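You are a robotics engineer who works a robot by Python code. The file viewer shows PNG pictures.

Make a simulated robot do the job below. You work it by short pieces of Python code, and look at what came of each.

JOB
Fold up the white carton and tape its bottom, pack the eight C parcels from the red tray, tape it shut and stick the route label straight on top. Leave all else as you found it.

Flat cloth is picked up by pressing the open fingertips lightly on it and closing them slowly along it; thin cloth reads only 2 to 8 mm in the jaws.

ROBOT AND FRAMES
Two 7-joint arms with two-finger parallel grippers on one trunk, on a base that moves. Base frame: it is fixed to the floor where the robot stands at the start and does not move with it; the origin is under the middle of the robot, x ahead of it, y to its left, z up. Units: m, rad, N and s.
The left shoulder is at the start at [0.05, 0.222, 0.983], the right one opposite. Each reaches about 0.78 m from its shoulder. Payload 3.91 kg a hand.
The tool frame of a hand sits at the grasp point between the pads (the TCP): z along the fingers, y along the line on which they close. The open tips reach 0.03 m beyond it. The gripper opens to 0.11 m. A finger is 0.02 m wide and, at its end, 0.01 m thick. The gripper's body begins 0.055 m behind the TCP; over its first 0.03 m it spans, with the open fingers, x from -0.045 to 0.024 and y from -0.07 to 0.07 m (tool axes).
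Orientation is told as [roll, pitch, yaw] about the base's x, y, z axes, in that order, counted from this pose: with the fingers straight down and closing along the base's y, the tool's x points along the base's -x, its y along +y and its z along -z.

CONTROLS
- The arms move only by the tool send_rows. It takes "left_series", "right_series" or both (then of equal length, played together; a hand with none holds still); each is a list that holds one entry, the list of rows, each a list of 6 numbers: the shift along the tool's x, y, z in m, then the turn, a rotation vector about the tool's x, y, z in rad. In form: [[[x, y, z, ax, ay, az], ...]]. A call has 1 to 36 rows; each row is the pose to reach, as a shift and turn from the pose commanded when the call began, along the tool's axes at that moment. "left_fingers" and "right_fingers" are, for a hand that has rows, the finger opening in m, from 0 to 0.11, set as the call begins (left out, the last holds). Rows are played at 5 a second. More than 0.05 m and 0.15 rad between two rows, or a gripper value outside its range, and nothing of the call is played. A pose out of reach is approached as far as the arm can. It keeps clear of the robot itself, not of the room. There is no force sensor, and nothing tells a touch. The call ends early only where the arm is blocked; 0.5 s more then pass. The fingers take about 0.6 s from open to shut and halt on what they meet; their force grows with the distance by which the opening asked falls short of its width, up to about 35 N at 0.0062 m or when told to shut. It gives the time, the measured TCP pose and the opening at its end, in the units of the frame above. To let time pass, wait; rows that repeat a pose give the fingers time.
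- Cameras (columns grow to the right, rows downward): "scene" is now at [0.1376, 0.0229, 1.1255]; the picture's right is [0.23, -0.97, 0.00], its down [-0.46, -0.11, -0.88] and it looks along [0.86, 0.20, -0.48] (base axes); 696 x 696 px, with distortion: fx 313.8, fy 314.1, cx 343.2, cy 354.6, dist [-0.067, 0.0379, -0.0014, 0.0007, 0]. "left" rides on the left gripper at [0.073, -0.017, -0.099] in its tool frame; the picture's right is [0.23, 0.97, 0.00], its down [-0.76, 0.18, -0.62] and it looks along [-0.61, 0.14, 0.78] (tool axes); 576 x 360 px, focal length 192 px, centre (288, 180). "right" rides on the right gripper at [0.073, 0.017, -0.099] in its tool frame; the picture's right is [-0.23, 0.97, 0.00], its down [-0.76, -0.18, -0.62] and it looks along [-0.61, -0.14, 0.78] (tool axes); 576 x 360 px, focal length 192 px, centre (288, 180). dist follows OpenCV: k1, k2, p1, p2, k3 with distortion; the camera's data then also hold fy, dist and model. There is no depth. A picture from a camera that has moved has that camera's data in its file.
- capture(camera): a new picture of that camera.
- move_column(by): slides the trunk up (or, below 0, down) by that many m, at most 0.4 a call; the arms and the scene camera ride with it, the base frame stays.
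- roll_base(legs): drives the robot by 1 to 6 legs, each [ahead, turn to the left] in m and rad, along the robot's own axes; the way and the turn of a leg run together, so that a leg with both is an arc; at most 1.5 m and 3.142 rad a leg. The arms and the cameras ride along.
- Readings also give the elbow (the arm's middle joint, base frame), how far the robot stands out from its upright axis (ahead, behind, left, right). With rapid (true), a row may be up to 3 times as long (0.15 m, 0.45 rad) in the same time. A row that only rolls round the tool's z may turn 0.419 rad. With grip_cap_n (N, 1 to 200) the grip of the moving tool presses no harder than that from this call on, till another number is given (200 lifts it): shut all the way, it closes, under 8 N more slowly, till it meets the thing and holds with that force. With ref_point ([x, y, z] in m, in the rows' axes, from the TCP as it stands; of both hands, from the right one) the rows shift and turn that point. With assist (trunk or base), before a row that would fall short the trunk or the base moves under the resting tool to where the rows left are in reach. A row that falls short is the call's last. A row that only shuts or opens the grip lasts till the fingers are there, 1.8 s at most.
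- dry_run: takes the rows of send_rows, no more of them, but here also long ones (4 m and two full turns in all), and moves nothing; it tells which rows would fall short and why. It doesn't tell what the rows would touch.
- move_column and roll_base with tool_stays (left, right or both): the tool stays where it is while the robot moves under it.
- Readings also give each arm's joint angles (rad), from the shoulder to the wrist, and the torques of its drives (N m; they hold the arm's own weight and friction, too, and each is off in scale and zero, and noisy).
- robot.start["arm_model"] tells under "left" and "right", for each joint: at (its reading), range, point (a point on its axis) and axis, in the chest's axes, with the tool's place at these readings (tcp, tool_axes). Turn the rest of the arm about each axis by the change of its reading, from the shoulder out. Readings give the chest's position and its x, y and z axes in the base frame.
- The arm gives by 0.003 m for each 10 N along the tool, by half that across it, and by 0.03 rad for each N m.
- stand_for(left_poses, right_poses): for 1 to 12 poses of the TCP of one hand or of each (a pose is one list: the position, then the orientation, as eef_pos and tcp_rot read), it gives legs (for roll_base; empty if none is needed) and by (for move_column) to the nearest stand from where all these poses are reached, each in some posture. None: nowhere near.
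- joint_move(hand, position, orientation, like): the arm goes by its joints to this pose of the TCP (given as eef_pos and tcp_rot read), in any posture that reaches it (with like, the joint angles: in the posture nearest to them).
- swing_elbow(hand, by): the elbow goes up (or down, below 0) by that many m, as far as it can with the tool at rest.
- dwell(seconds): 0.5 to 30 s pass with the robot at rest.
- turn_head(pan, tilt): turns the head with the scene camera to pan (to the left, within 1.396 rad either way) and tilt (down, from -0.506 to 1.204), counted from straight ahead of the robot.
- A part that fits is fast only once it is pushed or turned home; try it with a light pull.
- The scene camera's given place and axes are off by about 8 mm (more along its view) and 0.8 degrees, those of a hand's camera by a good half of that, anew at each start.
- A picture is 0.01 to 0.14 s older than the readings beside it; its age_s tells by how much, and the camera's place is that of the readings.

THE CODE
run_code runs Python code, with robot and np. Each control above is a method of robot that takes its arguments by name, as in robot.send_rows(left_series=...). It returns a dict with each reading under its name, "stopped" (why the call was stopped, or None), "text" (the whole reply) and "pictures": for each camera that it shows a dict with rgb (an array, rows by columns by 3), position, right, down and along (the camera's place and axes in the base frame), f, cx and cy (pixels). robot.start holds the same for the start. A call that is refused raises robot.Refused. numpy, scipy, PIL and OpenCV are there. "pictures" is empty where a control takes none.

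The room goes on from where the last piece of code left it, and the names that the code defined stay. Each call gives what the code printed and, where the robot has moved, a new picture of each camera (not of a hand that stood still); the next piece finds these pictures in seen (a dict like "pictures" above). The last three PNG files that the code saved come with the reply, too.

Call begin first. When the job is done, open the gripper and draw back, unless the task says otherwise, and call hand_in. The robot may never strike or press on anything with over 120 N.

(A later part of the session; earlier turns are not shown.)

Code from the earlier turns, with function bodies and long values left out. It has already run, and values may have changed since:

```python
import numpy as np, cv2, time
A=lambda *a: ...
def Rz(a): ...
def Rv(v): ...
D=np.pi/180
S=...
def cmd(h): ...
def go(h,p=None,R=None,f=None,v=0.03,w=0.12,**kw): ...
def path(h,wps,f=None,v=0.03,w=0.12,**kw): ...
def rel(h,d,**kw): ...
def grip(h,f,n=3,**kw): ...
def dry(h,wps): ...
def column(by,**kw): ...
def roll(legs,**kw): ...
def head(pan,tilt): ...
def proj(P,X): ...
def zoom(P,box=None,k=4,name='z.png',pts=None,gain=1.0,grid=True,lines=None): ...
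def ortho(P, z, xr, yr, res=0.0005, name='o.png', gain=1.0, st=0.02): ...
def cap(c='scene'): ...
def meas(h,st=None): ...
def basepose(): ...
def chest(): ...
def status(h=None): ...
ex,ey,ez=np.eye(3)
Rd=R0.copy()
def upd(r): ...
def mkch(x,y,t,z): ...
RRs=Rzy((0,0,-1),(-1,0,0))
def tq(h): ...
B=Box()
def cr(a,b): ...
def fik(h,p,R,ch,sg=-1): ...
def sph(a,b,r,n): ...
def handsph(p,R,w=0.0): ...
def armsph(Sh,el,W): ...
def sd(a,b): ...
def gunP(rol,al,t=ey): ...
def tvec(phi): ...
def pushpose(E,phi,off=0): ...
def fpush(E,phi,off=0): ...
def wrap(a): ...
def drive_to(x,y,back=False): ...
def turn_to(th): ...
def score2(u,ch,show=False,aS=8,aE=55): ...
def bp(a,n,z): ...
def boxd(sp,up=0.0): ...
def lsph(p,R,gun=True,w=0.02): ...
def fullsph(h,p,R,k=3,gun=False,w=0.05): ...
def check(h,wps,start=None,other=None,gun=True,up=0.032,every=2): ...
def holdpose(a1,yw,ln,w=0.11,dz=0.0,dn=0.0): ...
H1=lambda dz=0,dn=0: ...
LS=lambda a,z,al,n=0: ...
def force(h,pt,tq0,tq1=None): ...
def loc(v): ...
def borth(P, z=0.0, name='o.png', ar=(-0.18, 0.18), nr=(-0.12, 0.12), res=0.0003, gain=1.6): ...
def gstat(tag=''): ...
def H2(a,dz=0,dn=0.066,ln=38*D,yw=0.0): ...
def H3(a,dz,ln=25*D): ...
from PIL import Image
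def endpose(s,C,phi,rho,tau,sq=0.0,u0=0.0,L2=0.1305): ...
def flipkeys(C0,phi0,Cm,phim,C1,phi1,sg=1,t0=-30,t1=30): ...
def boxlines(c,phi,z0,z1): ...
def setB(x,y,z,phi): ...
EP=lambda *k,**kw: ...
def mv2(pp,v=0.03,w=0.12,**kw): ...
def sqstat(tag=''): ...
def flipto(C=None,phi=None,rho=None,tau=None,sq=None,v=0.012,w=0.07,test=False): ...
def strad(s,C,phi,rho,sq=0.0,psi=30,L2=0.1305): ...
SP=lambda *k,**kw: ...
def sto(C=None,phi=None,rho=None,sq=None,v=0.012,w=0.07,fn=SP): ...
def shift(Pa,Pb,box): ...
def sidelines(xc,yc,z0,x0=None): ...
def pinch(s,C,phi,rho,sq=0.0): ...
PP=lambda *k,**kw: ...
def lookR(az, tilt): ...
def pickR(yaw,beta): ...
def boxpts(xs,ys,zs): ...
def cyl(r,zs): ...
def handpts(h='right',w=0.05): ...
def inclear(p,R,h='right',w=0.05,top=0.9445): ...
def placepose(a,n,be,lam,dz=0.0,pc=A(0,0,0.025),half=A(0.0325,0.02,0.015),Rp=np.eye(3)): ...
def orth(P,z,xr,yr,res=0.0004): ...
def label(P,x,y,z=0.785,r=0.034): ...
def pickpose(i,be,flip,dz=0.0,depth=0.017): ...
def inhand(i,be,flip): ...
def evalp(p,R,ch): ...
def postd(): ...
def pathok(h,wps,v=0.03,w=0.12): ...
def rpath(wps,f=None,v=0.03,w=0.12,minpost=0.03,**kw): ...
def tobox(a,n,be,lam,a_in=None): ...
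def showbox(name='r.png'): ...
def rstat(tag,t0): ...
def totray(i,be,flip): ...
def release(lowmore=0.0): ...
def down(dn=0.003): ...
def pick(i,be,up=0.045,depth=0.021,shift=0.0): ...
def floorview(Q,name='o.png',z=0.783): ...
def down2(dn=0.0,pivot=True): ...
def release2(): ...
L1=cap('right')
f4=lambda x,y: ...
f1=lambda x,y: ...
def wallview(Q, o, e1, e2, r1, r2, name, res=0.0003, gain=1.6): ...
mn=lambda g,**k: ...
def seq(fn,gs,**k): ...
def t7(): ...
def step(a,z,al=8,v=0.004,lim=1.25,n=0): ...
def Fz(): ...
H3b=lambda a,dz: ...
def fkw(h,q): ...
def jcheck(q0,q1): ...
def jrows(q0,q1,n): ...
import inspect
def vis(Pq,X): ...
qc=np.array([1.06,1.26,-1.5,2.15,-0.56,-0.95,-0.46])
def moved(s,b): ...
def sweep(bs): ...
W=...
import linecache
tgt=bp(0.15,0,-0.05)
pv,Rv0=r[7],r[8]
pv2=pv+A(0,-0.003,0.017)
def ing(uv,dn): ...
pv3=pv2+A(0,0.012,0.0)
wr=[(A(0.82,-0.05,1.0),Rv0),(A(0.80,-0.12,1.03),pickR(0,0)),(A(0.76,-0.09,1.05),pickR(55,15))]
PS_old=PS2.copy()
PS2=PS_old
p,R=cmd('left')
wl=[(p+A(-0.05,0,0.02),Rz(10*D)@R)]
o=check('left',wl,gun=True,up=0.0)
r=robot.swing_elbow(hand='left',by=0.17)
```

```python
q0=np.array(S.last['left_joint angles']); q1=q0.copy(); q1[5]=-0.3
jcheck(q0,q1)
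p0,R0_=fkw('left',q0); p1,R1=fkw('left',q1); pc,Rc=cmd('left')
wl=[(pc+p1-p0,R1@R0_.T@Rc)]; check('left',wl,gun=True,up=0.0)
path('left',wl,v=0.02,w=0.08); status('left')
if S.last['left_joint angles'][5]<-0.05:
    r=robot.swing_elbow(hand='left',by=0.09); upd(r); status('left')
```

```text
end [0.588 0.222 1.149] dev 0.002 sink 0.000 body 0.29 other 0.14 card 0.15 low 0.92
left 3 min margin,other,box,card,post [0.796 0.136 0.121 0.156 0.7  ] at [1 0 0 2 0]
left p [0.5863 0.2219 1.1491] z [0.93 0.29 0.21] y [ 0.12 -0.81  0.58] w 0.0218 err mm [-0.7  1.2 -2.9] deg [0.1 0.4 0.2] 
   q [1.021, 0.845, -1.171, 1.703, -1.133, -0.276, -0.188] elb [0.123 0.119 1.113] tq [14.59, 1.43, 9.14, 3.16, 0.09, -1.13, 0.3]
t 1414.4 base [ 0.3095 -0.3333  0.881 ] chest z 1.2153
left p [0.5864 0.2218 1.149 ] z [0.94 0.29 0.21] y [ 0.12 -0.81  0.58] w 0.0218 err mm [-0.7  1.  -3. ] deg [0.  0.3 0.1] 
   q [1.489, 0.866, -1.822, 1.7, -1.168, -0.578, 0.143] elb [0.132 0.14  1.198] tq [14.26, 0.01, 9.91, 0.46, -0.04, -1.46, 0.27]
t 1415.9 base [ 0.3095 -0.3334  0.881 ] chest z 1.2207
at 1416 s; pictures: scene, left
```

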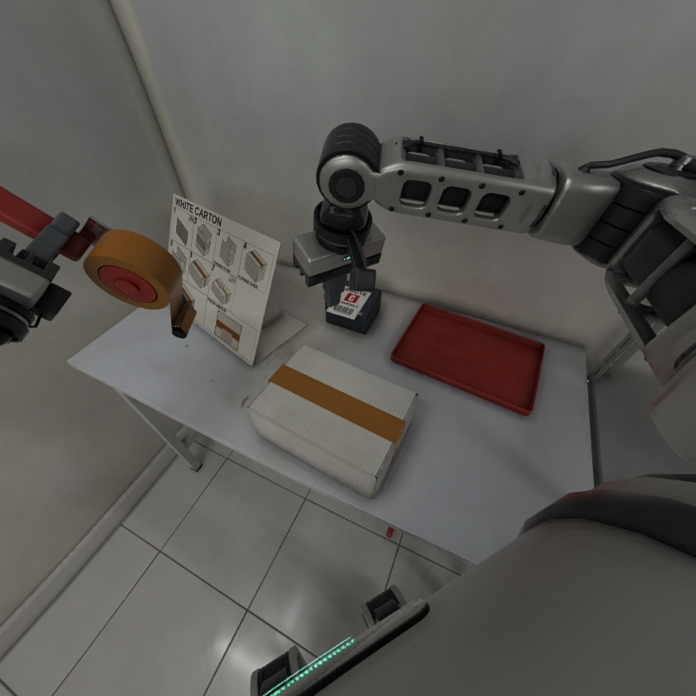

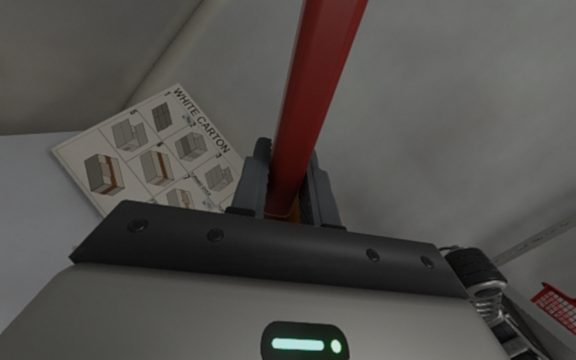

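```python
pe,Re=fkw('left',qc); print(pe); o=check('left',[(pe,Re)],gun=True,up=0.0)
if 'every' in dry('left',[(pe,Re)])['text']: path('left',[(pe,Re)],v=0.02,w=0.08)
column(1.24-chest()[0][2]); status()
sl=fullsph('left',*cmd('left'),k=3,gun=True,w=0.02)[0]; sr=fullsph('right',*cmd('right'),k=4,gun=False,w=0.02)[0]; b0=np.array(basepose())
b1=b0+A(-0.07*np.cos(b0[2]),-0.07*np.sin(b0[2]),0); th=np.arctan2(-0.105-b1[1],0.2-b1[0])
sweep([b1]+[A(b1[0],b1[1],th)]+[A(0.2,-0.11,t) for t in np.linspace(th,0,7)])
```

```text
[0.416  0.2456 1.0883]
left 7 min margin,other,box,card,post [0.363 0.173 0.162 0.174 0.735] at [6 0 2 0 0]
every row is in reach
left p [0.4145 0.2452 1.1119] z [0.65 0.76 0.  ] y [ 0.54 -0.46  0.71] w 0.0218 err mm [0. 0. 0.] deg [0. 0. 0.] 
   q [1.504, 1.248, -1.991, 2.164, -0.557, -1.019, -0.332] elb [0.029 0.108 1.223] tq [10.76, 0.31, 8.45, 1.69, -1.01, -0.68, 0.27]
right p [ 0.76   -0.0869  1.072 ] z [ 0.15  0.21 -0.97] y [-0.82  0.57 -0.01] w 0.0 err mm [0. 0. 0.] deg [0. 0. 0.] 
   q [1.468, 0.824, -1.382, 1.868, 1.321, -1.553, 0.941] elb [ 0.808 -0.402  1.22 ] tq [16.61, -0.06, 4.26, -0.06, -0.15, 0.16, 0.06]
t 1419.6 base [ 0.3095 -0.3333  0.881 ] chest z 1.2398
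[ 0.26 -0.39  0.88] L ymax 0.25 low 0.94 card 0.33 | R card 0.26 post 0.10 xmax 0.82 low 1.04
[ 0.26 -0.39  1.8 ] L ymax 0.13 low 0.94 card 0.78 | R card 0.29 post 0.43 xmax 0.68 low 1.04
[ 0.2  -0.11  1.8 ] L ymax 0.40 low 0.94 card 0.87 | R card 0.32 post 0.72 xmax 0.62 low 1.04
[ 0.2  -0.11  1.5 ] L ymax 0.48 low 0.94 card 0.75 | R card 0.24 post 0.61 xmax 0.71 low 1.04
[ 0.2  -0.11  1.2 ] L ymax 0.52 low 0.94 card 0.60 | R card 0.24 post 0.51 xmax 0.75 low 1.04
[ 0.2  -0.11  0.9 ] L ymax 0.53 low 0.94 card 0.45 | R card 0.17 post 0.39 xmax 0.76 low 1.04
[ 0.2  -0.11  0.6 ] L ymax 0.49 low 0.94 card 0.30 | R card 0.17 post 0.26 xmax 0.75 low 1.04
[ 0.2  -0.11  0.3 ] L ymax 0.44 low 0.94 card 0.17 | R card 0.27 post 0.17 xmax 0.74 low 1.04
[ 0.2  -0.11  0.  ] L ymax 0.43 low 0.94 card 0.08 | R card 0.40 post 0.19 xmax 0.71 low 1.04
at 1420 s; pictures: scene, right, left
```

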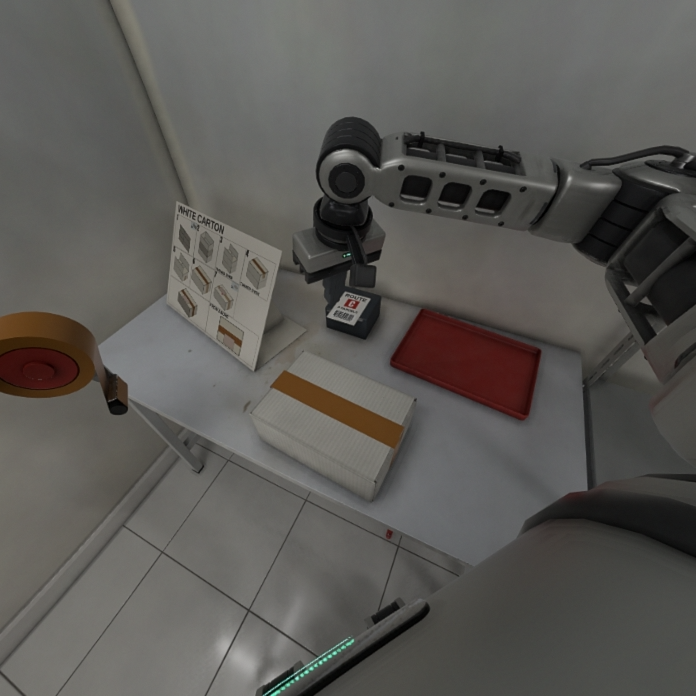

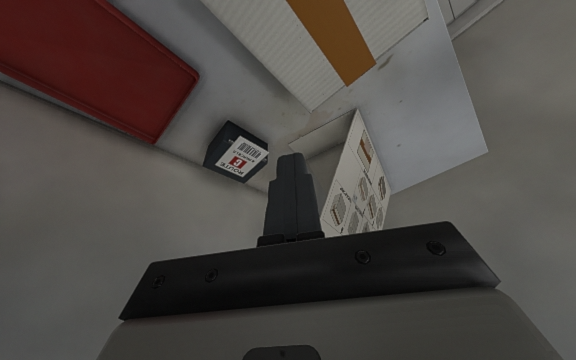

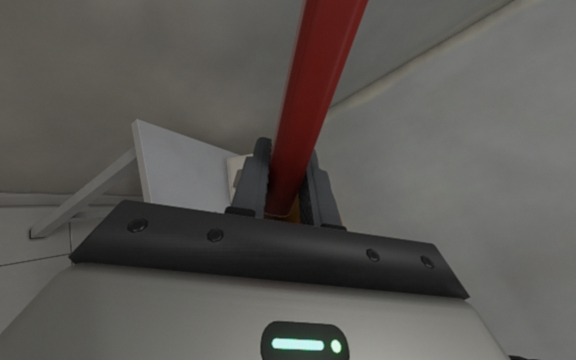

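```python
roll([[-0.07,0]]); drive_to(0.20,-0.11); turn_to(0); head(0.2,0.8)
o=check('left',W,up=0.0)
if o[:,1:4].min()>0.03 and 'every' in dry('left',W[:2])['text']:
    path('left',W[:2],v=0.02,w=0.09); dry('left',W[2:])
status()
Pl=cap('left'); zoom(Pl,(120,85,230,215),7,'z1.png',gain=1.8)
```

```text
at [ 0.2024 -0.1019  1.771 ]
at [ 0.2034 -0.1055  0.005 ]
left 42 min margin,other,box,card,post [0.231 0.287 0.109 0.058 0.692] at [21  0  0 24  0]
every row is in reach
every row is in reach
left p [0.5994 0.2419 1.0401] z [ 0. -0. -1.] y [ 0.34  0.94 -0.  ] w 0.0218 err mm [-0.6  1.9  0.1] deg [-0.1 -0.1  0.2] 
   q [1.587, 1.279, -1.627, 1.93, 1.562, -1.529, 0.298] elb [0.356 0.398 1.243] tq [9.87, -0.37, 8.09, 0.17, -0.08, 0.26, 0.05]
right p [ 0.6832 -0.2906  1.0734] z [ 0.26  0.01 -0.97] y [-0.09  1.   -0.01] w 0.0 err mm [-0.1  0.5  0.1] deg [ 0.  -0.1  0. ] 
   q [1.463, 0.824, -1.382, 1.868, 1.316, -1.55, 0.941] elb [ 0.475 -0.529  1.218] tq [15.99, 0.44, 4.1, 0.04, -0.27, 0.25, 0.05]
t 1439.7 base [ 0.2034 -0.1055  0.005 ] chest z 1.2419
at 1440 s; pictures: scene, right, left, z1.png
```

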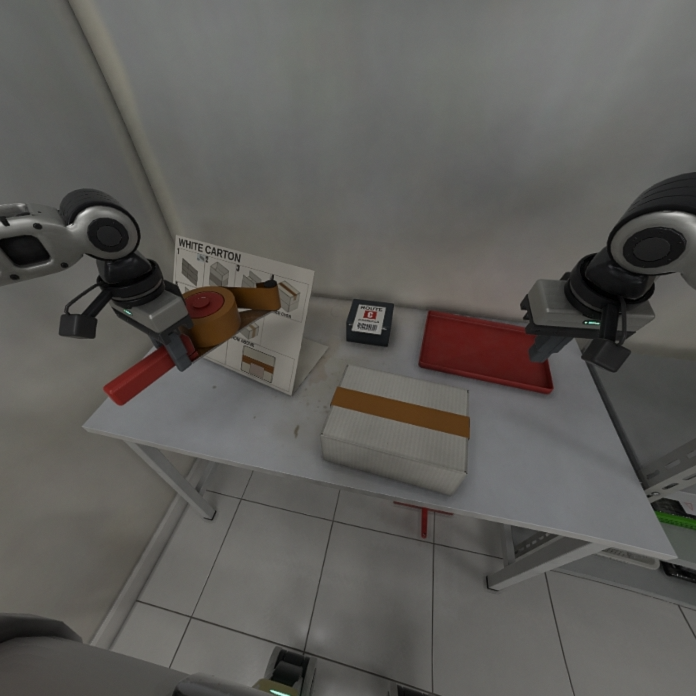

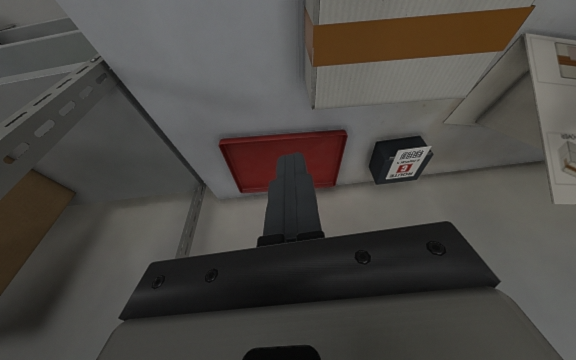

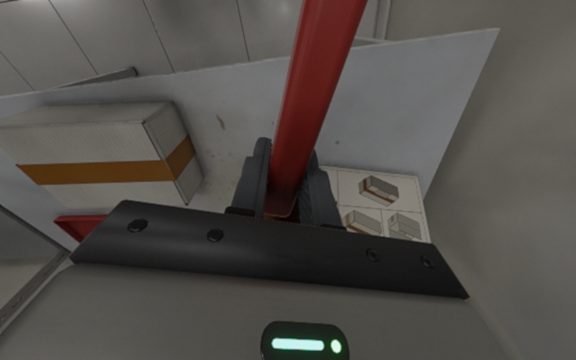

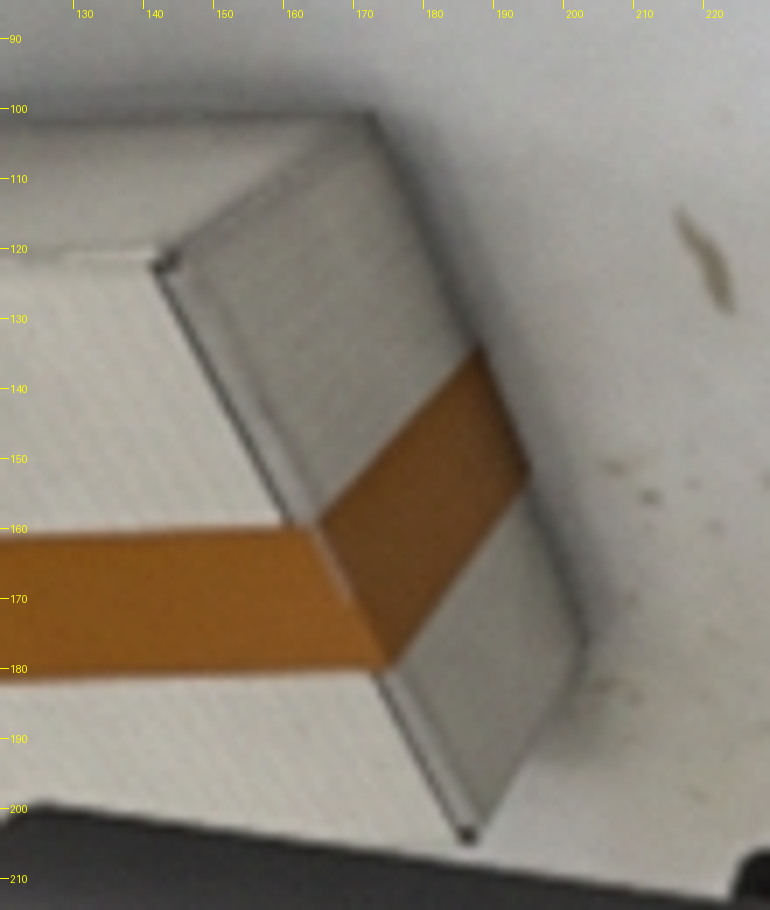

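```python
path('left',W[2:],v=0.02,w=0.09); go('left',A(0.6725,0.330,0.803),RRs,v=0.008); status('left'); tl0=tq('left')
for z in(0.795,0.791,0.788,0.785,0.783,0.781):
    go('left',A(0.6725,0.330,z),RRs,v=0.003); p,R=meas('left'); F=force('left',p+A(0,0.07,0),tl0); print(z,np.round(p,4),np.round(F,1),np.round(tq('left')-tl0,2))
    if F[2]>5 or p[2]<0.7865: break
P=cap('scene'); zoom(P,(60,330,260,490),5,'z.png',gain=1.5)
```

```text
left p [0.6717 0.3303 0.8035] z [-0. -0. -1.] y [-1. -0.  0.] w 0.0218 err mm [-0.8  0.3  0.5] deg [-0.   0.1  0. ] 
   q [1.145, 0.908, -1.765, 1.035, 1.613, -0.983, 1.707] elb [0.432 0.342 1.151] tq [13.33, 4.02, 5.19, -0.19, -0.18, -0.11, 0.11]
t 1447.0 base [ 0.2034 -0.1054  0.005 ] chest z 1.2365
0.795 [0.6716 0.3317 0.794 ] [-0.4  0.2  0.3] [-0.22 -0.77  0.38 -0.32  0.08  0.05 -0.03]
0.791 [0.6716 0.3311 0.7915] [-0.  -0.2 -0.2] [ 0.33 -0.04 -0.11 -0.22  0.    0.    0.  ]
0.788 [0.6713 0.3304 0.7883] [-0.1 -0.4  0.8] [-0.48 -0.53  0.08 -0.53  0.02  0.08  0.01]
0.785 [0.6728 0.3307 0.7857] [-0.6 -0.6  3.1] [-0.98 -1.1  -0.29 -0.61  0.15  0.15 -0.03]
at 1450 s; pictures: scene, left, z.png
```

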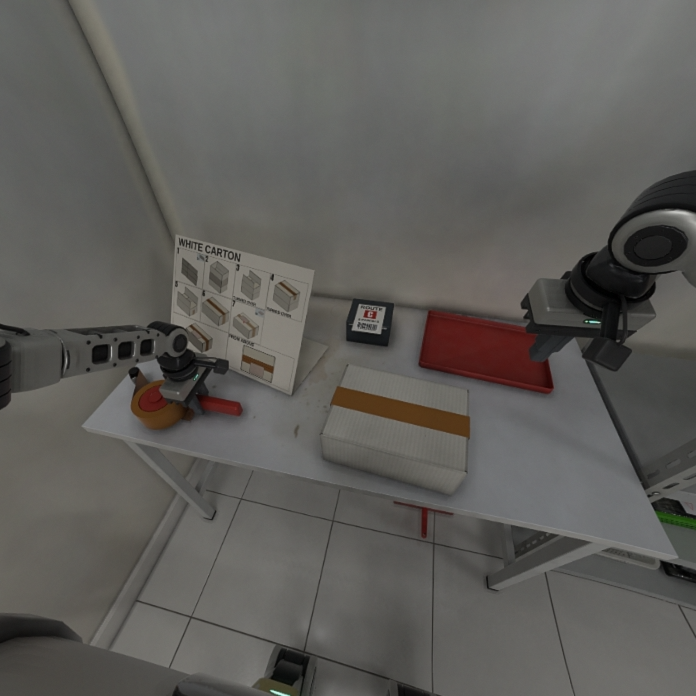

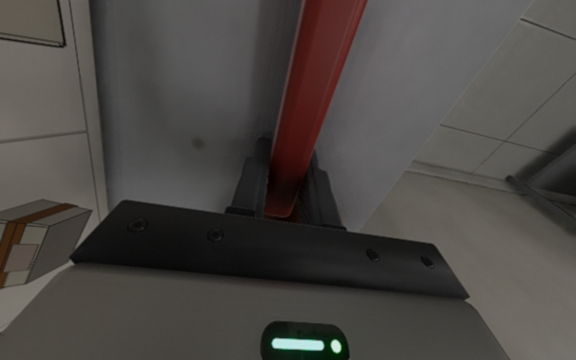

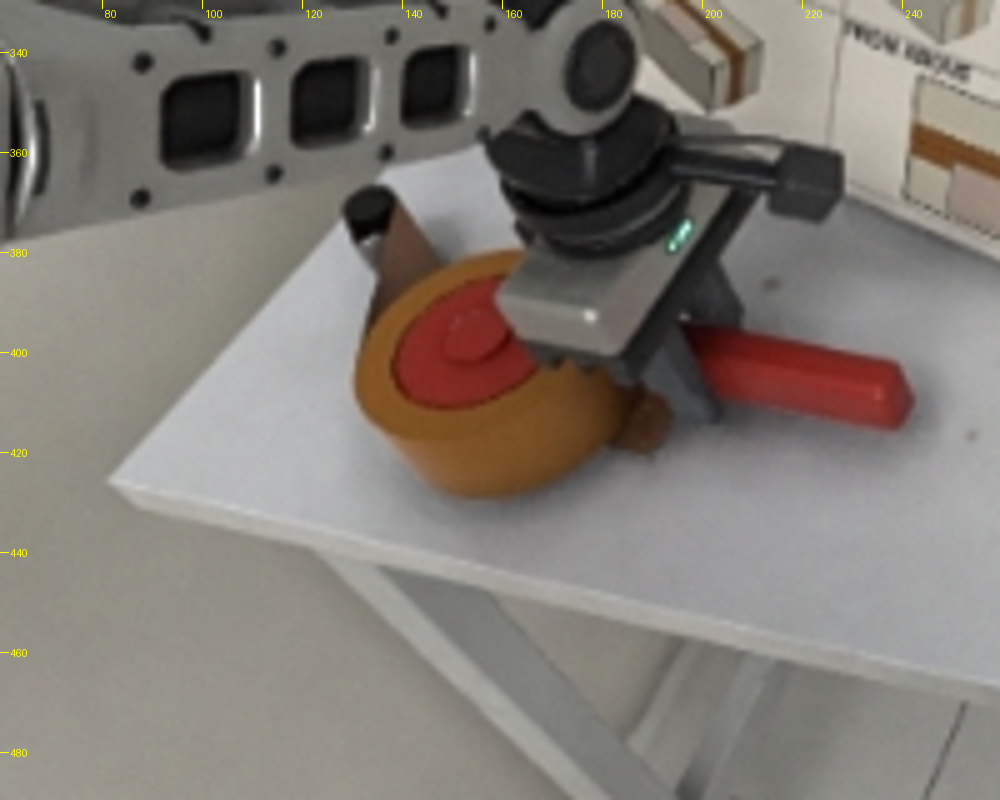

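```python
go('left',A(0.6725,0.330,0.784),RRs,v=0.003)
grip('left',0.03,n=3); grip('left',0.055,n=3); rel('left',(0,0,0.09),v=0.012)
path('left',[(A(0.62,0.30,0.98),RRs)],v=0.025)
P=cap('scene'); ortho(P,0.79,(0.55,0.8),(0.15,0.6),res=0.0005,name='o1.png',gain=1.4); ortho(S.Pstart,0.79,(0.55,0.8),(0.15,0.6),res=0.0005,name='o2.png',gain=1.4); status()
```

```text
left p [0.6198 0.3002 0.9838] z [ 0. -0. -1.] y [-1. -0. -0.] w 0.0548 err mm [-0.2  0.2  3.8] deg [-0.1 -0.1  0. ] 
   q [1.489, 1.281, -1.698, 1.709, 1.52, -1.368, 2.0] elb [0.352 0.399 1.232] tq [8.7, 0.06, 6.56, 0.29, 0.11, -0.04, 0.11]
right p [ 0.6826 -0.2916  1.0726] z [ 0.26  0.01 -0.97] y [-0.09  1.   -0.01] w 0.0 err mm [-0.7 -0.6 -0.7] deg [ 0.  -0.1  0. ] 
   q [1.459, 0.826, -1.384, 1.869, 1.312, -1.546, 0.941] elb [ 0.471 -0.529  1.221] tq [16.05, 0.54, 4.06, 0.04, -0.26, 0.26, 0.06]
t 1456.3 base [ 0.2034 -0.1055  0.005 ] chest z 1.2437
at 1456 s; pictures: scene, left, o1.png, o2.png
```

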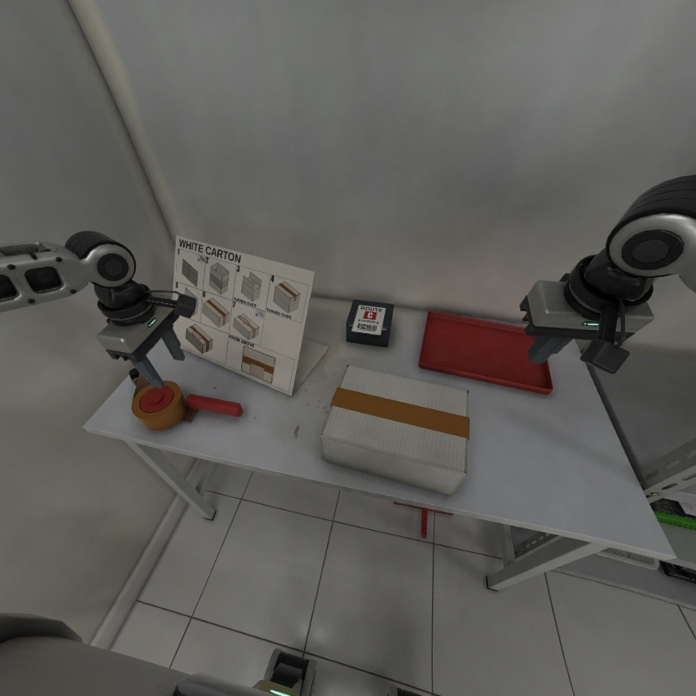

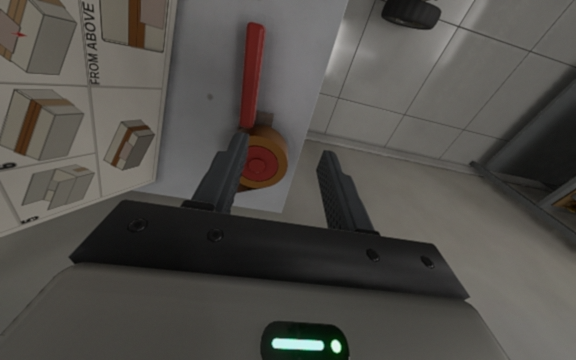

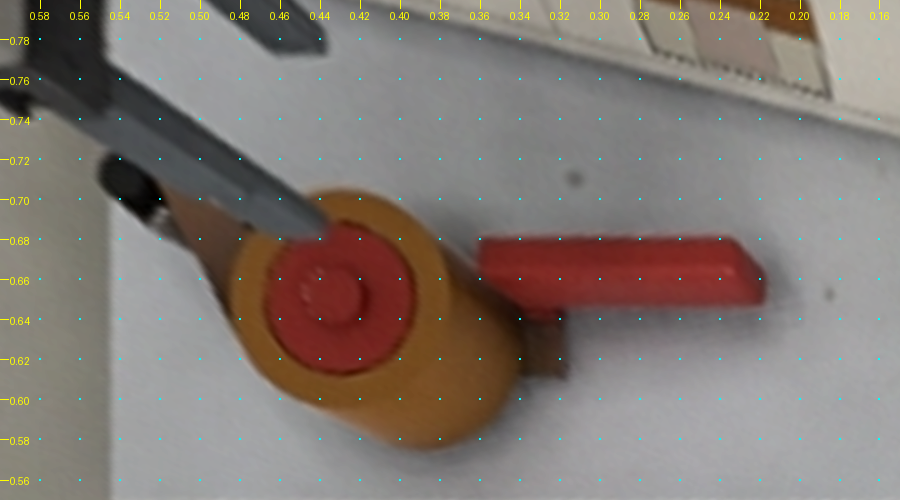

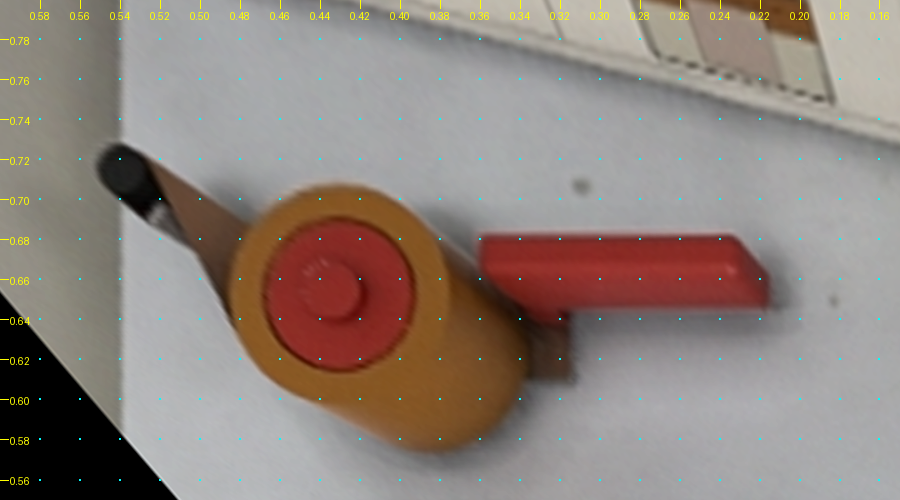

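```python
ims=[globals()[k]['rgb'] for k in ['L1','L2','L3','L4']]
Image.fromarray(np.clip(np.vstack([np.hstack(ims[:2]),np.hstack(ims[2:4])])*1.4,0,255).astype('uint8')).save('g.png')
print(S.last['trunk travel left (down, up)'], S.last['stands out'])
```

```text
[-0.481, 0.001] [0.507, 0.293, 0.562, 0.493]
at 1456 s; pictures: g.png
```

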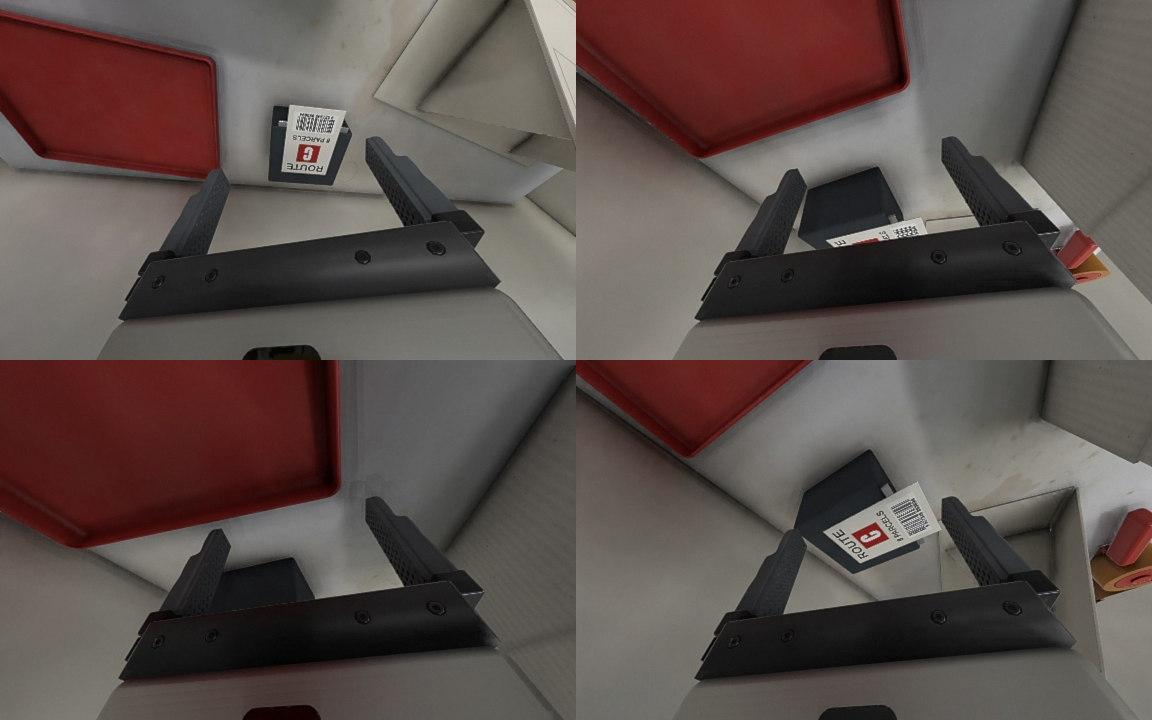

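```python
def boxl(p,R,xs,ys,zs):
    L=[]
    for z in zs: L.append([p+R@A(x,y,z) for x,y in((xs[0],ys[0]),(xs[1],ys[0]),(xs[1],ys[1]),(xs[0],ys[1]),(xs[0],ys[0]))])
    for x in xs:
        for y in ys: L.append([p+R@A(x,y,z) for z in zs])
    return L
def circ(p,R,r,z): return [[p+R@A(r*np.cos(a),r*np.sin(a),z) for a in np.linspace(0,2*np.pi,17)]]
P=cap('scene'); p,R=meas('right')
zoom(P,(500,200,696,390),5.5,'z.png',gain=1.7,lines=boxl(p,R,(-.045,.024),(-.07,.07),(-.055,-.10))+circ(p,R,0.047,-0.13))
ortho(L1,0.77,(0.84,1.12),(-0.26,0.1),res=0.0004,name='o.png',gain=1.6)
```

```text
at 1456 s; pictures: z.png, o.png
```

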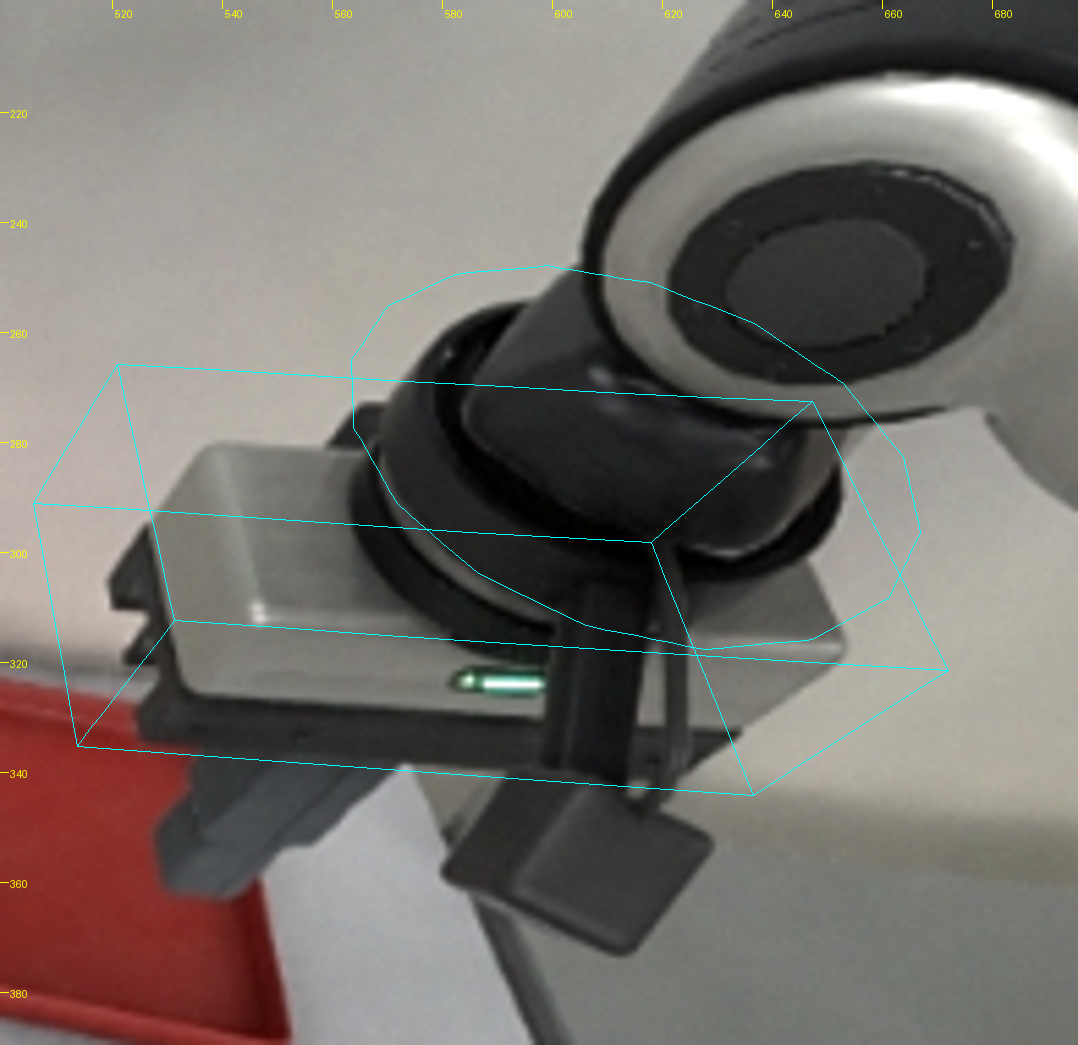

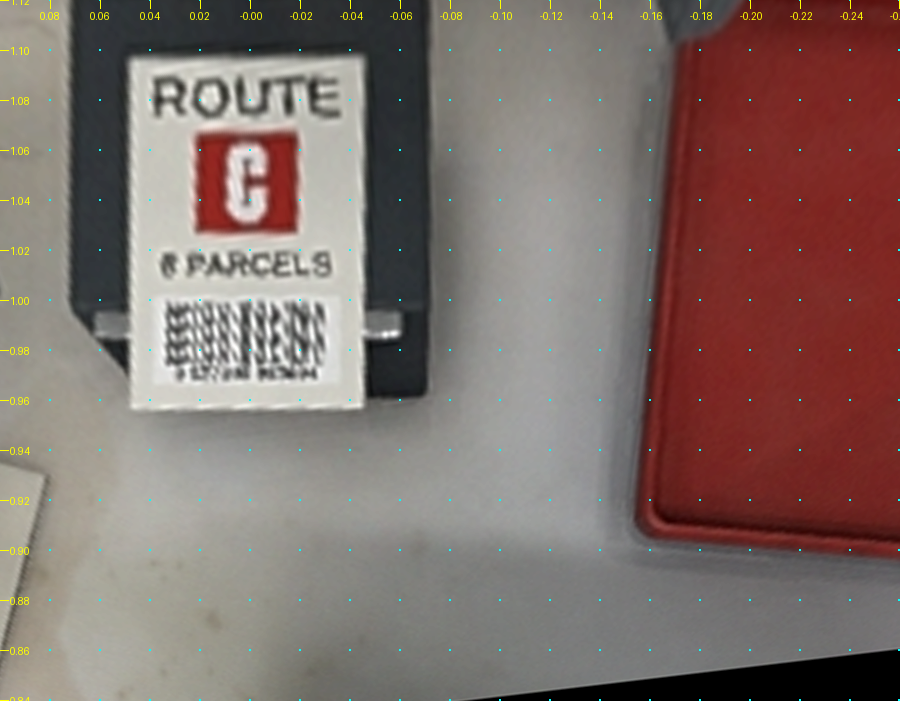

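```python
import re
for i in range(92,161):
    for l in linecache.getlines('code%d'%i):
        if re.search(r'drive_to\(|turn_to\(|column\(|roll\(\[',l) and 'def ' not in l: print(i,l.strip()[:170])
def sideR(yaw,pitch,cam=1,rol=0):
    z=A(np.cos(yaw*D)*np.cos(pitch*D),np.sin(yaw*D)*np.cos(pitch*D),-np.sin(pitch*D)); x=cam*A(-np.sin(yaw*D),np.cos(yaw*D),0)
    R=np.column_stack([x,cr(z,x),z]); return Rv(z*rol*D)@R
def tipP(tip,R): return np.array(tip,float)-0.03*R[:,2],R
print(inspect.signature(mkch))
for st in [(0.31,-0.335,0.88,1.2),(0.31,-0.335,0.88,1.12),(0.32,-0.25,0.7,1.15),(0.33,-0.2,0.5,1.15),(0.36,-0.1,0.3,1.15),(0.38,-0.05,0.0,1.1)]:
    ch=mkch(*st)
    for cam in(1,-1):
        out=[]
        for pose in (tipP((0.944,-0.027,0.8275),sideR(75,5,cam)),tipP((0.93,-0.07,0.83),sideR(75,15,cam)),tipP((0.635,-0.06,0.87),sideR(-20,12,cam))):
            q,m,el,Sh=fik('right',*pose,ch); k=2+m[2:].argmax(); out.append('%s m%.2f k%d'%(np.round(q[k],1),m[k],k))
        print(st,cam,*out,sep=' | ')
```

```text
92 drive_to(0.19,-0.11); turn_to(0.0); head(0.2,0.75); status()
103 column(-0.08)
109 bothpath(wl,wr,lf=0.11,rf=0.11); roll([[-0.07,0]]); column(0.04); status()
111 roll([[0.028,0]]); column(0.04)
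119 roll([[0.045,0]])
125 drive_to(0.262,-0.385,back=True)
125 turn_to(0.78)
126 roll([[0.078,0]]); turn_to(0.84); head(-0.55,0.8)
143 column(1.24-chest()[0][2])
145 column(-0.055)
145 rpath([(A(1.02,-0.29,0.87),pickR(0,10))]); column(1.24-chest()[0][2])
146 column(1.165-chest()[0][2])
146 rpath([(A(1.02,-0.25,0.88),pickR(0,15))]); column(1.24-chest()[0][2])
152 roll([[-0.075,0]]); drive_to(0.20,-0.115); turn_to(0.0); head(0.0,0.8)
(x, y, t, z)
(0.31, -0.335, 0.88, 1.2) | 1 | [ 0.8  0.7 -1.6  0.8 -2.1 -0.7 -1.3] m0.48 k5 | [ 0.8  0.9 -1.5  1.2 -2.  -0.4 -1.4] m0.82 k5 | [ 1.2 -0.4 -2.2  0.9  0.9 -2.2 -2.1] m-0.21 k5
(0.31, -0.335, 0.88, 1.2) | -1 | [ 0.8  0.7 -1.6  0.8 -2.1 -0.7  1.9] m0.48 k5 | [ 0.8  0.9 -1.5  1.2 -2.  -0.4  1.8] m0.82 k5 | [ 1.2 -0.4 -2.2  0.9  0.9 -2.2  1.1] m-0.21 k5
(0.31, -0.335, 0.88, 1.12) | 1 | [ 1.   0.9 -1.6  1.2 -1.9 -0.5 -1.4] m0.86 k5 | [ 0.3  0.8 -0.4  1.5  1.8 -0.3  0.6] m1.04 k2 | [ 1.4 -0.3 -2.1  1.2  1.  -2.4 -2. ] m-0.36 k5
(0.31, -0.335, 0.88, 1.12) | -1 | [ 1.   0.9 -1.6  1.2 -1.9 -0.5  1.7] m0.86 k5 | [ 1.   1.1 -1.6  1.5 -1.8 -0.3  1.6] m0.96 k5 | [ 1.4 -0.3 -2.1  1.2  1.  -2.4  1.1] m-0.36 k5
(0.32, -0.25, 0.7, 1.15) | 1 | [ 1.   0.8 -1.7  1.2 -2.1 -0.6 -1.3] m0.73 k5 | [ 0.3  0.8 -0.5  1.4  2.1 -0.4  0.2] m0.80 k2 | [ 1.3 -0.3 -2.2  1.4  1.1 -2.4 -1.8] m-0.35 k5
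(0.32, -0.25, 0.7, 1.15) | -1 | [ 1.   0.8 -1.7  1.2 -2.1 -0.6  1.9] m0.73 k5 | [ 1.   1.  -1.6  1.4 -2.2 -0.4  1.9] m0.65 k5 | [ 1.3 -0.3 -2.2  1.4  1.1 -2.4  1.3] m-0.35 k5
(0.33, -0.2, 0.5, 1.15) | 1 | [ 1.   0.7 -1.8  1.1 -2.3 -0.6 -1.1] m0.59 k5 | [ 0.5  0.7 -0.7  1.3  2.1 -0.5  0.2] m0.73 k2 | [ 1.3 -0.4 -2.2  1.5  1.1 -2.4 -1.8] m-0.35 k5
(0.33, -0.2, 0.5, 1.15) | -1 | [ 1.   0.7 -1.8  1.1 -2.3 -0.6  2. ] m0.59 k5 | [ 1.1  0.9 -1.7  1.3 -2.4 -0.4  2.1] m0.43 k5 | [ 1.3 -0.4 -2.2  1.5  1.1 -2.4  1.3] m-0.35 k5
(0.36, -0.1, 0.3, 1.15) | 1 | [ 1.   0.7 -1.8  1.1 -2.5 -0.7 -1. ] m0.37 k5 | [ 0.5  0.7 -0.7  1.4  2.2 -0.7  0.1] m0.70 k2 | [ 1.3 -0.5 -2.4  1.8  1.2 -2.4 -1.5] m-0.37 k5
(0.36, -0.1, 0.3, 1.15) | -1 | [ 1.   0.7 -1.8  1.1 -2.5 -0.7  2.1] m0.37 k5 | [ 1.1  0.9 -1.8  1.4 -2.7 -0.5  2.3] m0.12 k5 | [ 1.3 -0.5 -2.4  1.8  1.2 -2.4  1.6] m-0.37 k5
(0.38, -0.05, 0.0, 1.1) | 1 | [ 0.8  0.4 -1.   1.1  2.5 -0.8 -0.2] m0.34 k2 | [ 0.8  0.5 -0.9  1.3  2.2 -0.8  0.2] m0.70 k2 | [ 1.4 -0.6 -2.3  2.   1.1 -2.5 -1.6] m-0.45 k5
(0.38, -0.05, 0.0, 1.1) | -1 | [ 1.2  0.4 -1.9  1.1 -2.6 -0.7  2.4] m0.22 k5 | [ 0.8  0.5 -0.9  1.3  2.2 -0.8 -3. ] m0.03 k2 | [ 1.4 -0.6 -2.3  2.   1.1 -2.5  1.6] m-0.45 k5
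at 1456 s; pictures: none, as the robot has not moved
```

```python
def Lpress(a,n,dz,yw=0,ln=0,side=1,lt=0):
    # left hand, closing axis along t (turned by yw), camera toward +n (side=1) or -n; ln: lean of the hand toward +n, lt: lean toward +t
    x=side*B.n; z=-ez; R=np.column_stack([x,cr(z,x),z]); R=Rv(B.t*ln*D*np.sign((cr(B.t,ez))@B.n))@R; R=Rz(yw*D)@R
    if lt: R=Rv(cr(ez,B.t)*lt*D)@R
    return bp(a,n,dz)-0.03*R[:,2],R
yawP=-15-B.phi/D
RP=tipP(bp(0.047,-0.06,0.013),sideR(yawP,12,1)); print(np.round(RP[0],3))
res=[]
for bx in(0.0,0.05,0.1,0.15,0.2):
  for by in(-0.05,0.0,0.05,0.1,0.15):
    for hd in(0,-0.2,-0.4,-0.6,-0.8):
      for cz in(1.05,1.12,1.19):
        ch=mkch(bx,by,hd,cz); q,m,el,Sh=fik('right',*RP,ch); mr=m[1:5].min()
        if mr<0.15: continue
        hs=handsph(*RP,0.02); ar=np.vstack([hs,armsph(Sh,el[3],hs[0,:3])]); body=sph(ch[0]+A(0,0,-0.45),ch[0]+A(0,0,0.2),0.17,6); db=sd(hs,body)
        for side,ln in((-1,0),(-1,-15),(1,0),(1,-15)):
            LP=Lpress(-0.005,-0.016,0.0,0,ln,side); q2,m2,el2,Sh2=fik('left',*LP,ch); hl=handsph(*LP,0.06); al_=np.vstack([hl,armsph(Sh2,el2[3],hl[0,:3])])
            res.append((min(mr,m2[2:5].min(),sd(al_,ar)*8,db*4),bx,by,hd,cz,side,ln,mr,m2[2:5].min(),sd(al_,ar),db,*np.round(q[3],1)))
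res.sort(reverse=True)
for r in res[:14]: print(np.round(r,2))
```

```text
[ 0.605 -0.054  0.876]
at 1456 s; pictures: none, as the robot has not moved
```

```python
for st in[(0.0,0.15,0,1.12),(0.0,0.15,0,1.0),(0.1,0.1,-0.5,1.1),(0.1,0.2,-0.6,1.05),(-0.05,0.1,-0.2,1.0),(0.15,0.2,-0.9,1.05)]:
    q,m,el,Sh=fik('right',*RP,mkch(*st)); print(st,np.round(Sh,2),np.round(m,2)); print('   ',np.round(q[1],2),np.round(q[3],2))
print(np.round(RP[1],2), np.round(RP[0]-0.19*RP[1][:,2],3))
```

```text
(0.0, 0.15, 0, 1.12) [ 0.05 -0.07  1.12] [ 0.27  0.1  -0.07 -0.03  0.16  0.35]
    [ 0.57  0.41 -0.82  1.58 -0.59 -1.15  2.9 ] [ 0.94  0.58 -1.38  1.58 -0.35 -1.32 -3.03]
(0.0, 0.15, 0, 1.0) [ 0.05 -0.07  1.  ] [ 0.56  0.36  0.16 -0.04 -0.03  0.18]
    [ 0.74  0.44 -0.76  1.79 -0.37 -1.35  2.64] [ 1.14  0.65 -1.3   1.79 -0.11 -1.45  3.04]
(0.1, 0.1, -0.5, 1.1) [ 0.04 -0.12  1.1 ] [ 0.26  0.11 -0.06 -0.05  0.14  0.31]
    [ 0.74 -0.02 -1.29  1.52 -0.58 -1.24  2.89] [ 1.09  0.01 -1.68  1.52 -0.28 -1.39 -3.05]
(0.1, 0.2, -0.6, 1.05) [ 0.02 -0.01  1.05] [ 0.39  0.31  0.11 -0.09  0.01  0.22]
    [ 0.8   0.08 -1.12  1.6  -0.38 -1.08  2.69] [ 1.16  0.17 -1.55  1.6  -0.19 -1.19  3.09]
(-0.05, 0.1, -0.2, 1.0) [-0.05 -0.13  1.  ] [ 0.31  0.26  0.11 -0.05 -0.06  0.1 ]
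    [ 1.01  0.01 -0.96  1.22 -0.4  -1.17  2.74] [ 1.28  0.12 -1.42  1.22 -0.08 -1.24  3.06]
(0.15, 0.2, -0.9, 1.05) [0.01 0.02 1.05] [ 0.24  0.31  0.14 -0.07 -0.    0.21]
    [ 0.81 -0.1  -1.27  1.56 -0.34 -0.99  2.65] [ 1.17 -0.05 -1.63  1.56 -0.18 -1.09  3.07]
[[ 0.34  0.2   0.92]
 [ 0.94 -0.07 -0.34]
 [ 0.    0.98 -0.21]] [0.43  0.01  0.915]
at 1456 s; pictures: none, as the robot has not moved
```

```python
RP=tipP(bp(0.047,-0.06,0.013),sideR(yawP,12,-1))
res=[]
for bx in(0.0,0.05,0.1,0.15,0.2):
  for by in(-0.1,-0.05,0.0,0.05,0.1,0.15):
    for hd in(0,-0.2,-0.4,-0.6,-0.8):
      for cz in(1.05,1.12,1.19):
        ch=mkch(bx,by,hd,cz); q,m,el,Sh=fik('right',*RP,ch); mr=m[1:5].min()
        if mr<0.1: continue
        hs=handsph(*RP,0.02); ar=np.vstack([hs,armsph(Sh,el[3],hs[0,:3])]); body=sph(ch[0]+A(0,0,-0.45),ch[0]+A(0,0,0.2),0.17,6); db=sd(hs,body)
        for side,ln,lt in((-1,0,0),(-1,-15,0),(1,0,0),(1,-15,0),(1,0,20),(-1,0,20)):
            LP=Lpress(-0.005,-0.016,0.0,0,ln,side,lt); q2,m2,el2,Sh2=fik('left',*LP,ch); hl=handsph(*LP,0.06); al_=np.vstack([hl,armsph(Sh2,el2[3],hl[0,:3])])
            res.append((min(mr,m2[2:5].min(),sd(al_,ar)*8,db*4),bx,by,hd,cz,side,ln,lt,mr,m2[2:5].min(),sd(al_,ar),db,*np.round(q[3],1)))
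res.sort(reverse=True)
np.set_printoptions(linewidth=200)
for r in res[:10]: print(np.round(r,2))
print()
for r in [r for r in res if r[7]==0][:8]: print(np.round(r,2))
```

```text
[ 0.24  0.15  0.15 -0.6   1.19  1.    0.    0.    0.43  0.33  0.03  0.09  0.9   0.1  -1.8   1.5  -0.5  -1.3   0.3 ]
[ 0.24  0.15  0.15 -0.6   1.19 -1.    0.    0.    0.43  0.33  0.03  0.09  0.9   0.1  -1.8   1.5  -0.5  -1.3   0.3 ]
[ 0.24  0.15  0.15 -0.6   1.12  1.    0.    0.    0.48  0.31  0.03  0.09  1.    0.1  -1.7   1.7  -0.4  -1.3   0.1 ]
[ 0.24  0.15  0.15 -0.6   1.12 -1.    0.    0.    0.48  0.31  0.03  0.09  1.    0.1  -1.7   1.7  -0.4  -1.3   0.1 ]
[ 0.24  0.15  0.1  -0.4   1.12  1.    0.    0.    0.37  0.3   0.03  0.07  1.    0.2  -1.7   1.8  -0.4  -1.6   0.1 ]
[ 0.24  0.15  0.1  -0.4   1.12 -1.    0.    0.    0.37  0.3   0.03  0.07  1.    0.2  -1.7   1.8  -0.4  -1.6   0.1 ]
[ 0.24  0.15  0.1  -0.6   1.19  1.    0.    0.    0.29  0.38  0.03  0.08  0.9  -0.1  -1.9   1.4  -0.4  -1.3   0.3 ]
[ 0.24  0.15  0.1  -0.6   1.19 -1.    0.    0.    0.29  0.38  0.03  0.08  0.9  -0.1  -1.9   1.4  -0.4  -1.3   0.3 ]
[ 0.24  0.15  0.05 -0.4   1.19  1.    0.    0.    0.32  0.4   0.03  0.06  0.9  -0.   -1.9   1.5  -0.4  -1.6   0.3 ]
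[ 0.24  0.15  0.05 -0.4   1.19 -1.    0.    0.    0.32  0.4   0.03  0.06  0.9  -0.   -1.9   1.5  -0.4  -1.6   0.3 ]

[ 0.24  0.15  0.15 -0.6   1.19  1.    0.    0.    0.43  0.33  0.03  0.09  0.9   0.1  -1.8   1.5  -0.5  -1.3   0.3 ]
[ 0.24  0.15  0.15 -0.6   1.19 -1.    0.    0.    0.43  0.33  0.03  0.09  0.9   0.1  -1.8   1.5  -0.5  -1.3   0.3 ]
[ 0.24  0.15  0.15 -0.6   1.12  1.    0.    0.    0.48  0.31  0.03  0.09  1.    0.1  -1.7   1.7  -0.4  -1.3   0.1 ]
[ 0.24  0.15  0.15 -0.6   1.12 -1.    0.    0.    0.48  0.31  0.03  0.09  1.    0.1  -1.7   1.7  -0.4  -1.3   0.1 ]
[ 0.24  0.15  0.1  -0.4   1.12  1.    0.    0.    0.37  0.3   0.03  0.07  1.    0.2  -1.7   1.8  -0.4  -1.6   0.1 ]
[ 0.24  0.15  0.1  -0.4   1.12 -1.    0.    0.    0.37  0.3   0.03  0.07  1.    0.2  -1.7   1.8  -0.4  -1.6   0.1 ]
[ 0.24  0.15  0.1  -0.6   1.19  1.    0.    0.    0.29  0.38  0.03  0.08  0.9  -0.1  -1.9   1.4  -0.4  -1.3   0.3 ]
[ 0.24  0.15  0.1  -0.6   1.19 -1.    0.    0.    0.29  0.38  0.03  0.08  0.9  -0.1  -1.9   1.4  -0.4  -1.3   0.3 ]
at 1456 s; pictures: none, as the robot has not moved
```

```python
wl=[(A(0.56,0.22,1.05),Rd)]; o=check('left',wl,gun=False,up=0.0)
if 'every' in dry('left',wl)['text']: path('left',wl,f=0.0,v=0.025,w=0.12)
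sl=fullsph('left',*cmd('left'),k=3,gun=False,w=0.02)[0]; sr=fullsph('right',*cmd('right'),k=4,gun=False,w=0.02)[0]; b0=np.array(basepose())
sweep([A(b0[0],b0[1],t) for t in np.linspace(0,1.82,5)]+[A(0.262,-0.38,t) for t in (1.82,1.3,0.9,0.78)]+[A(0.3125,-0.335,t) for t in (0.78,0.88)])
status()
```

```text
left 14 min margin,other,box,card,post [0.211 0.366 0.244 0.188 0.782] at [13 13 12  0 13]
every row is in reach
[ 0.2  -0.11  0.  ] L ymax 0.45 low 1.02 card 0.27 | R card 0.39 post 0.19 xmax 0.71 low 1.04
[ 0.2  -0.11  0.46] L ymax 0.46 low 1.02 card 0.45 | R card 0.20 post 0.21 xmax 0.76 low 1.04
[ 0.2  -0.11  0.91] L ymax 0.44 low 1.02 card 0.64 | R card 0.17 post 0.41 xmax 0.76 low 1.04
[ 0.2  -0.11  1.36] L ymax 0.36 low 1.02 card 0.81 | R card 0.23 post 0.57 xmax 0.73 low 1.04
[ 0.2  -0.11  1.82] L ymax 0.21 low 1.02 card 0.94 | R card 0.33 post 0.73 xmax 0.61 low 1.04
[ 0.26 -0.38  1.82] L ymax -0.06 low 1.02 card 0.92 | R card 0.29 post 0.45 xmax 0.67 low 1.04
[ 0.26 -0.38  1.3 ] L ymax 0.10 low 1.02 card 0.72 | R card 0.25 post 0.27 xmax 0.80 low 1.04
[ 0.26 -0.38  0.9 ] L ymax 0.16 low 1.02 card 0.55 | R card 0.25 post 0.12 xmax 0.82 low 1.04
[ 0.26 -0.38  0.78] L ymax 0.17 low 1.02 card 0.50 | R card 0.29 post 0.07 xmax 0.81 low 1.04
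[ 0.31 -0.34  0.78] L ymax 0.21 low 1.02 card 0.45 | R card 0.23 post 0.11 xmax 0.86 low 1.04
[ 0.31 -0.34  0.88] L ymax 0.21 low 1.02 card 0.49 | R card 0.19 post 0.15 xmax 0.87 low 1.04
left p [0.5601 0.2188 1.0497] z [ 0.  0. -1.] y [-0.  1.  0.] w 0.0 err mm [ 0.1 -1.2 -0.3] deg [ 0.2 -0.1  0.1] 
   q [1.609, 1.34, -1.625, 2.119, 1.569, -1.553, 0.773] elb [0.338 0.408 1.244] tq [7.01, -1.11, 6.28, -0.22, 0.17, 0.03, 0.08]
right p [ 0.6826 -0.2916  1.0725] z [ 0.26  0.01 -0.97] y [-0.09  1.   -0.01] w 0.0 err mm [-0.7 -0.6 -0.8] deg [ 0.  -0.1  0. ] 
   q [1.459, 0.826, -1.384, 1.868, 1.312, -1.546, 0.941] elb [ 0.471 -0.529  1.221] tq [16.0, 0.56, 4.09, 0.1, -0.25, 0.26, 0.04]
t 1459.5 base [ 0.2034 -0.1055  0.005 ] chest z 1.2437
at 1460 s; pictures: scene, left
```

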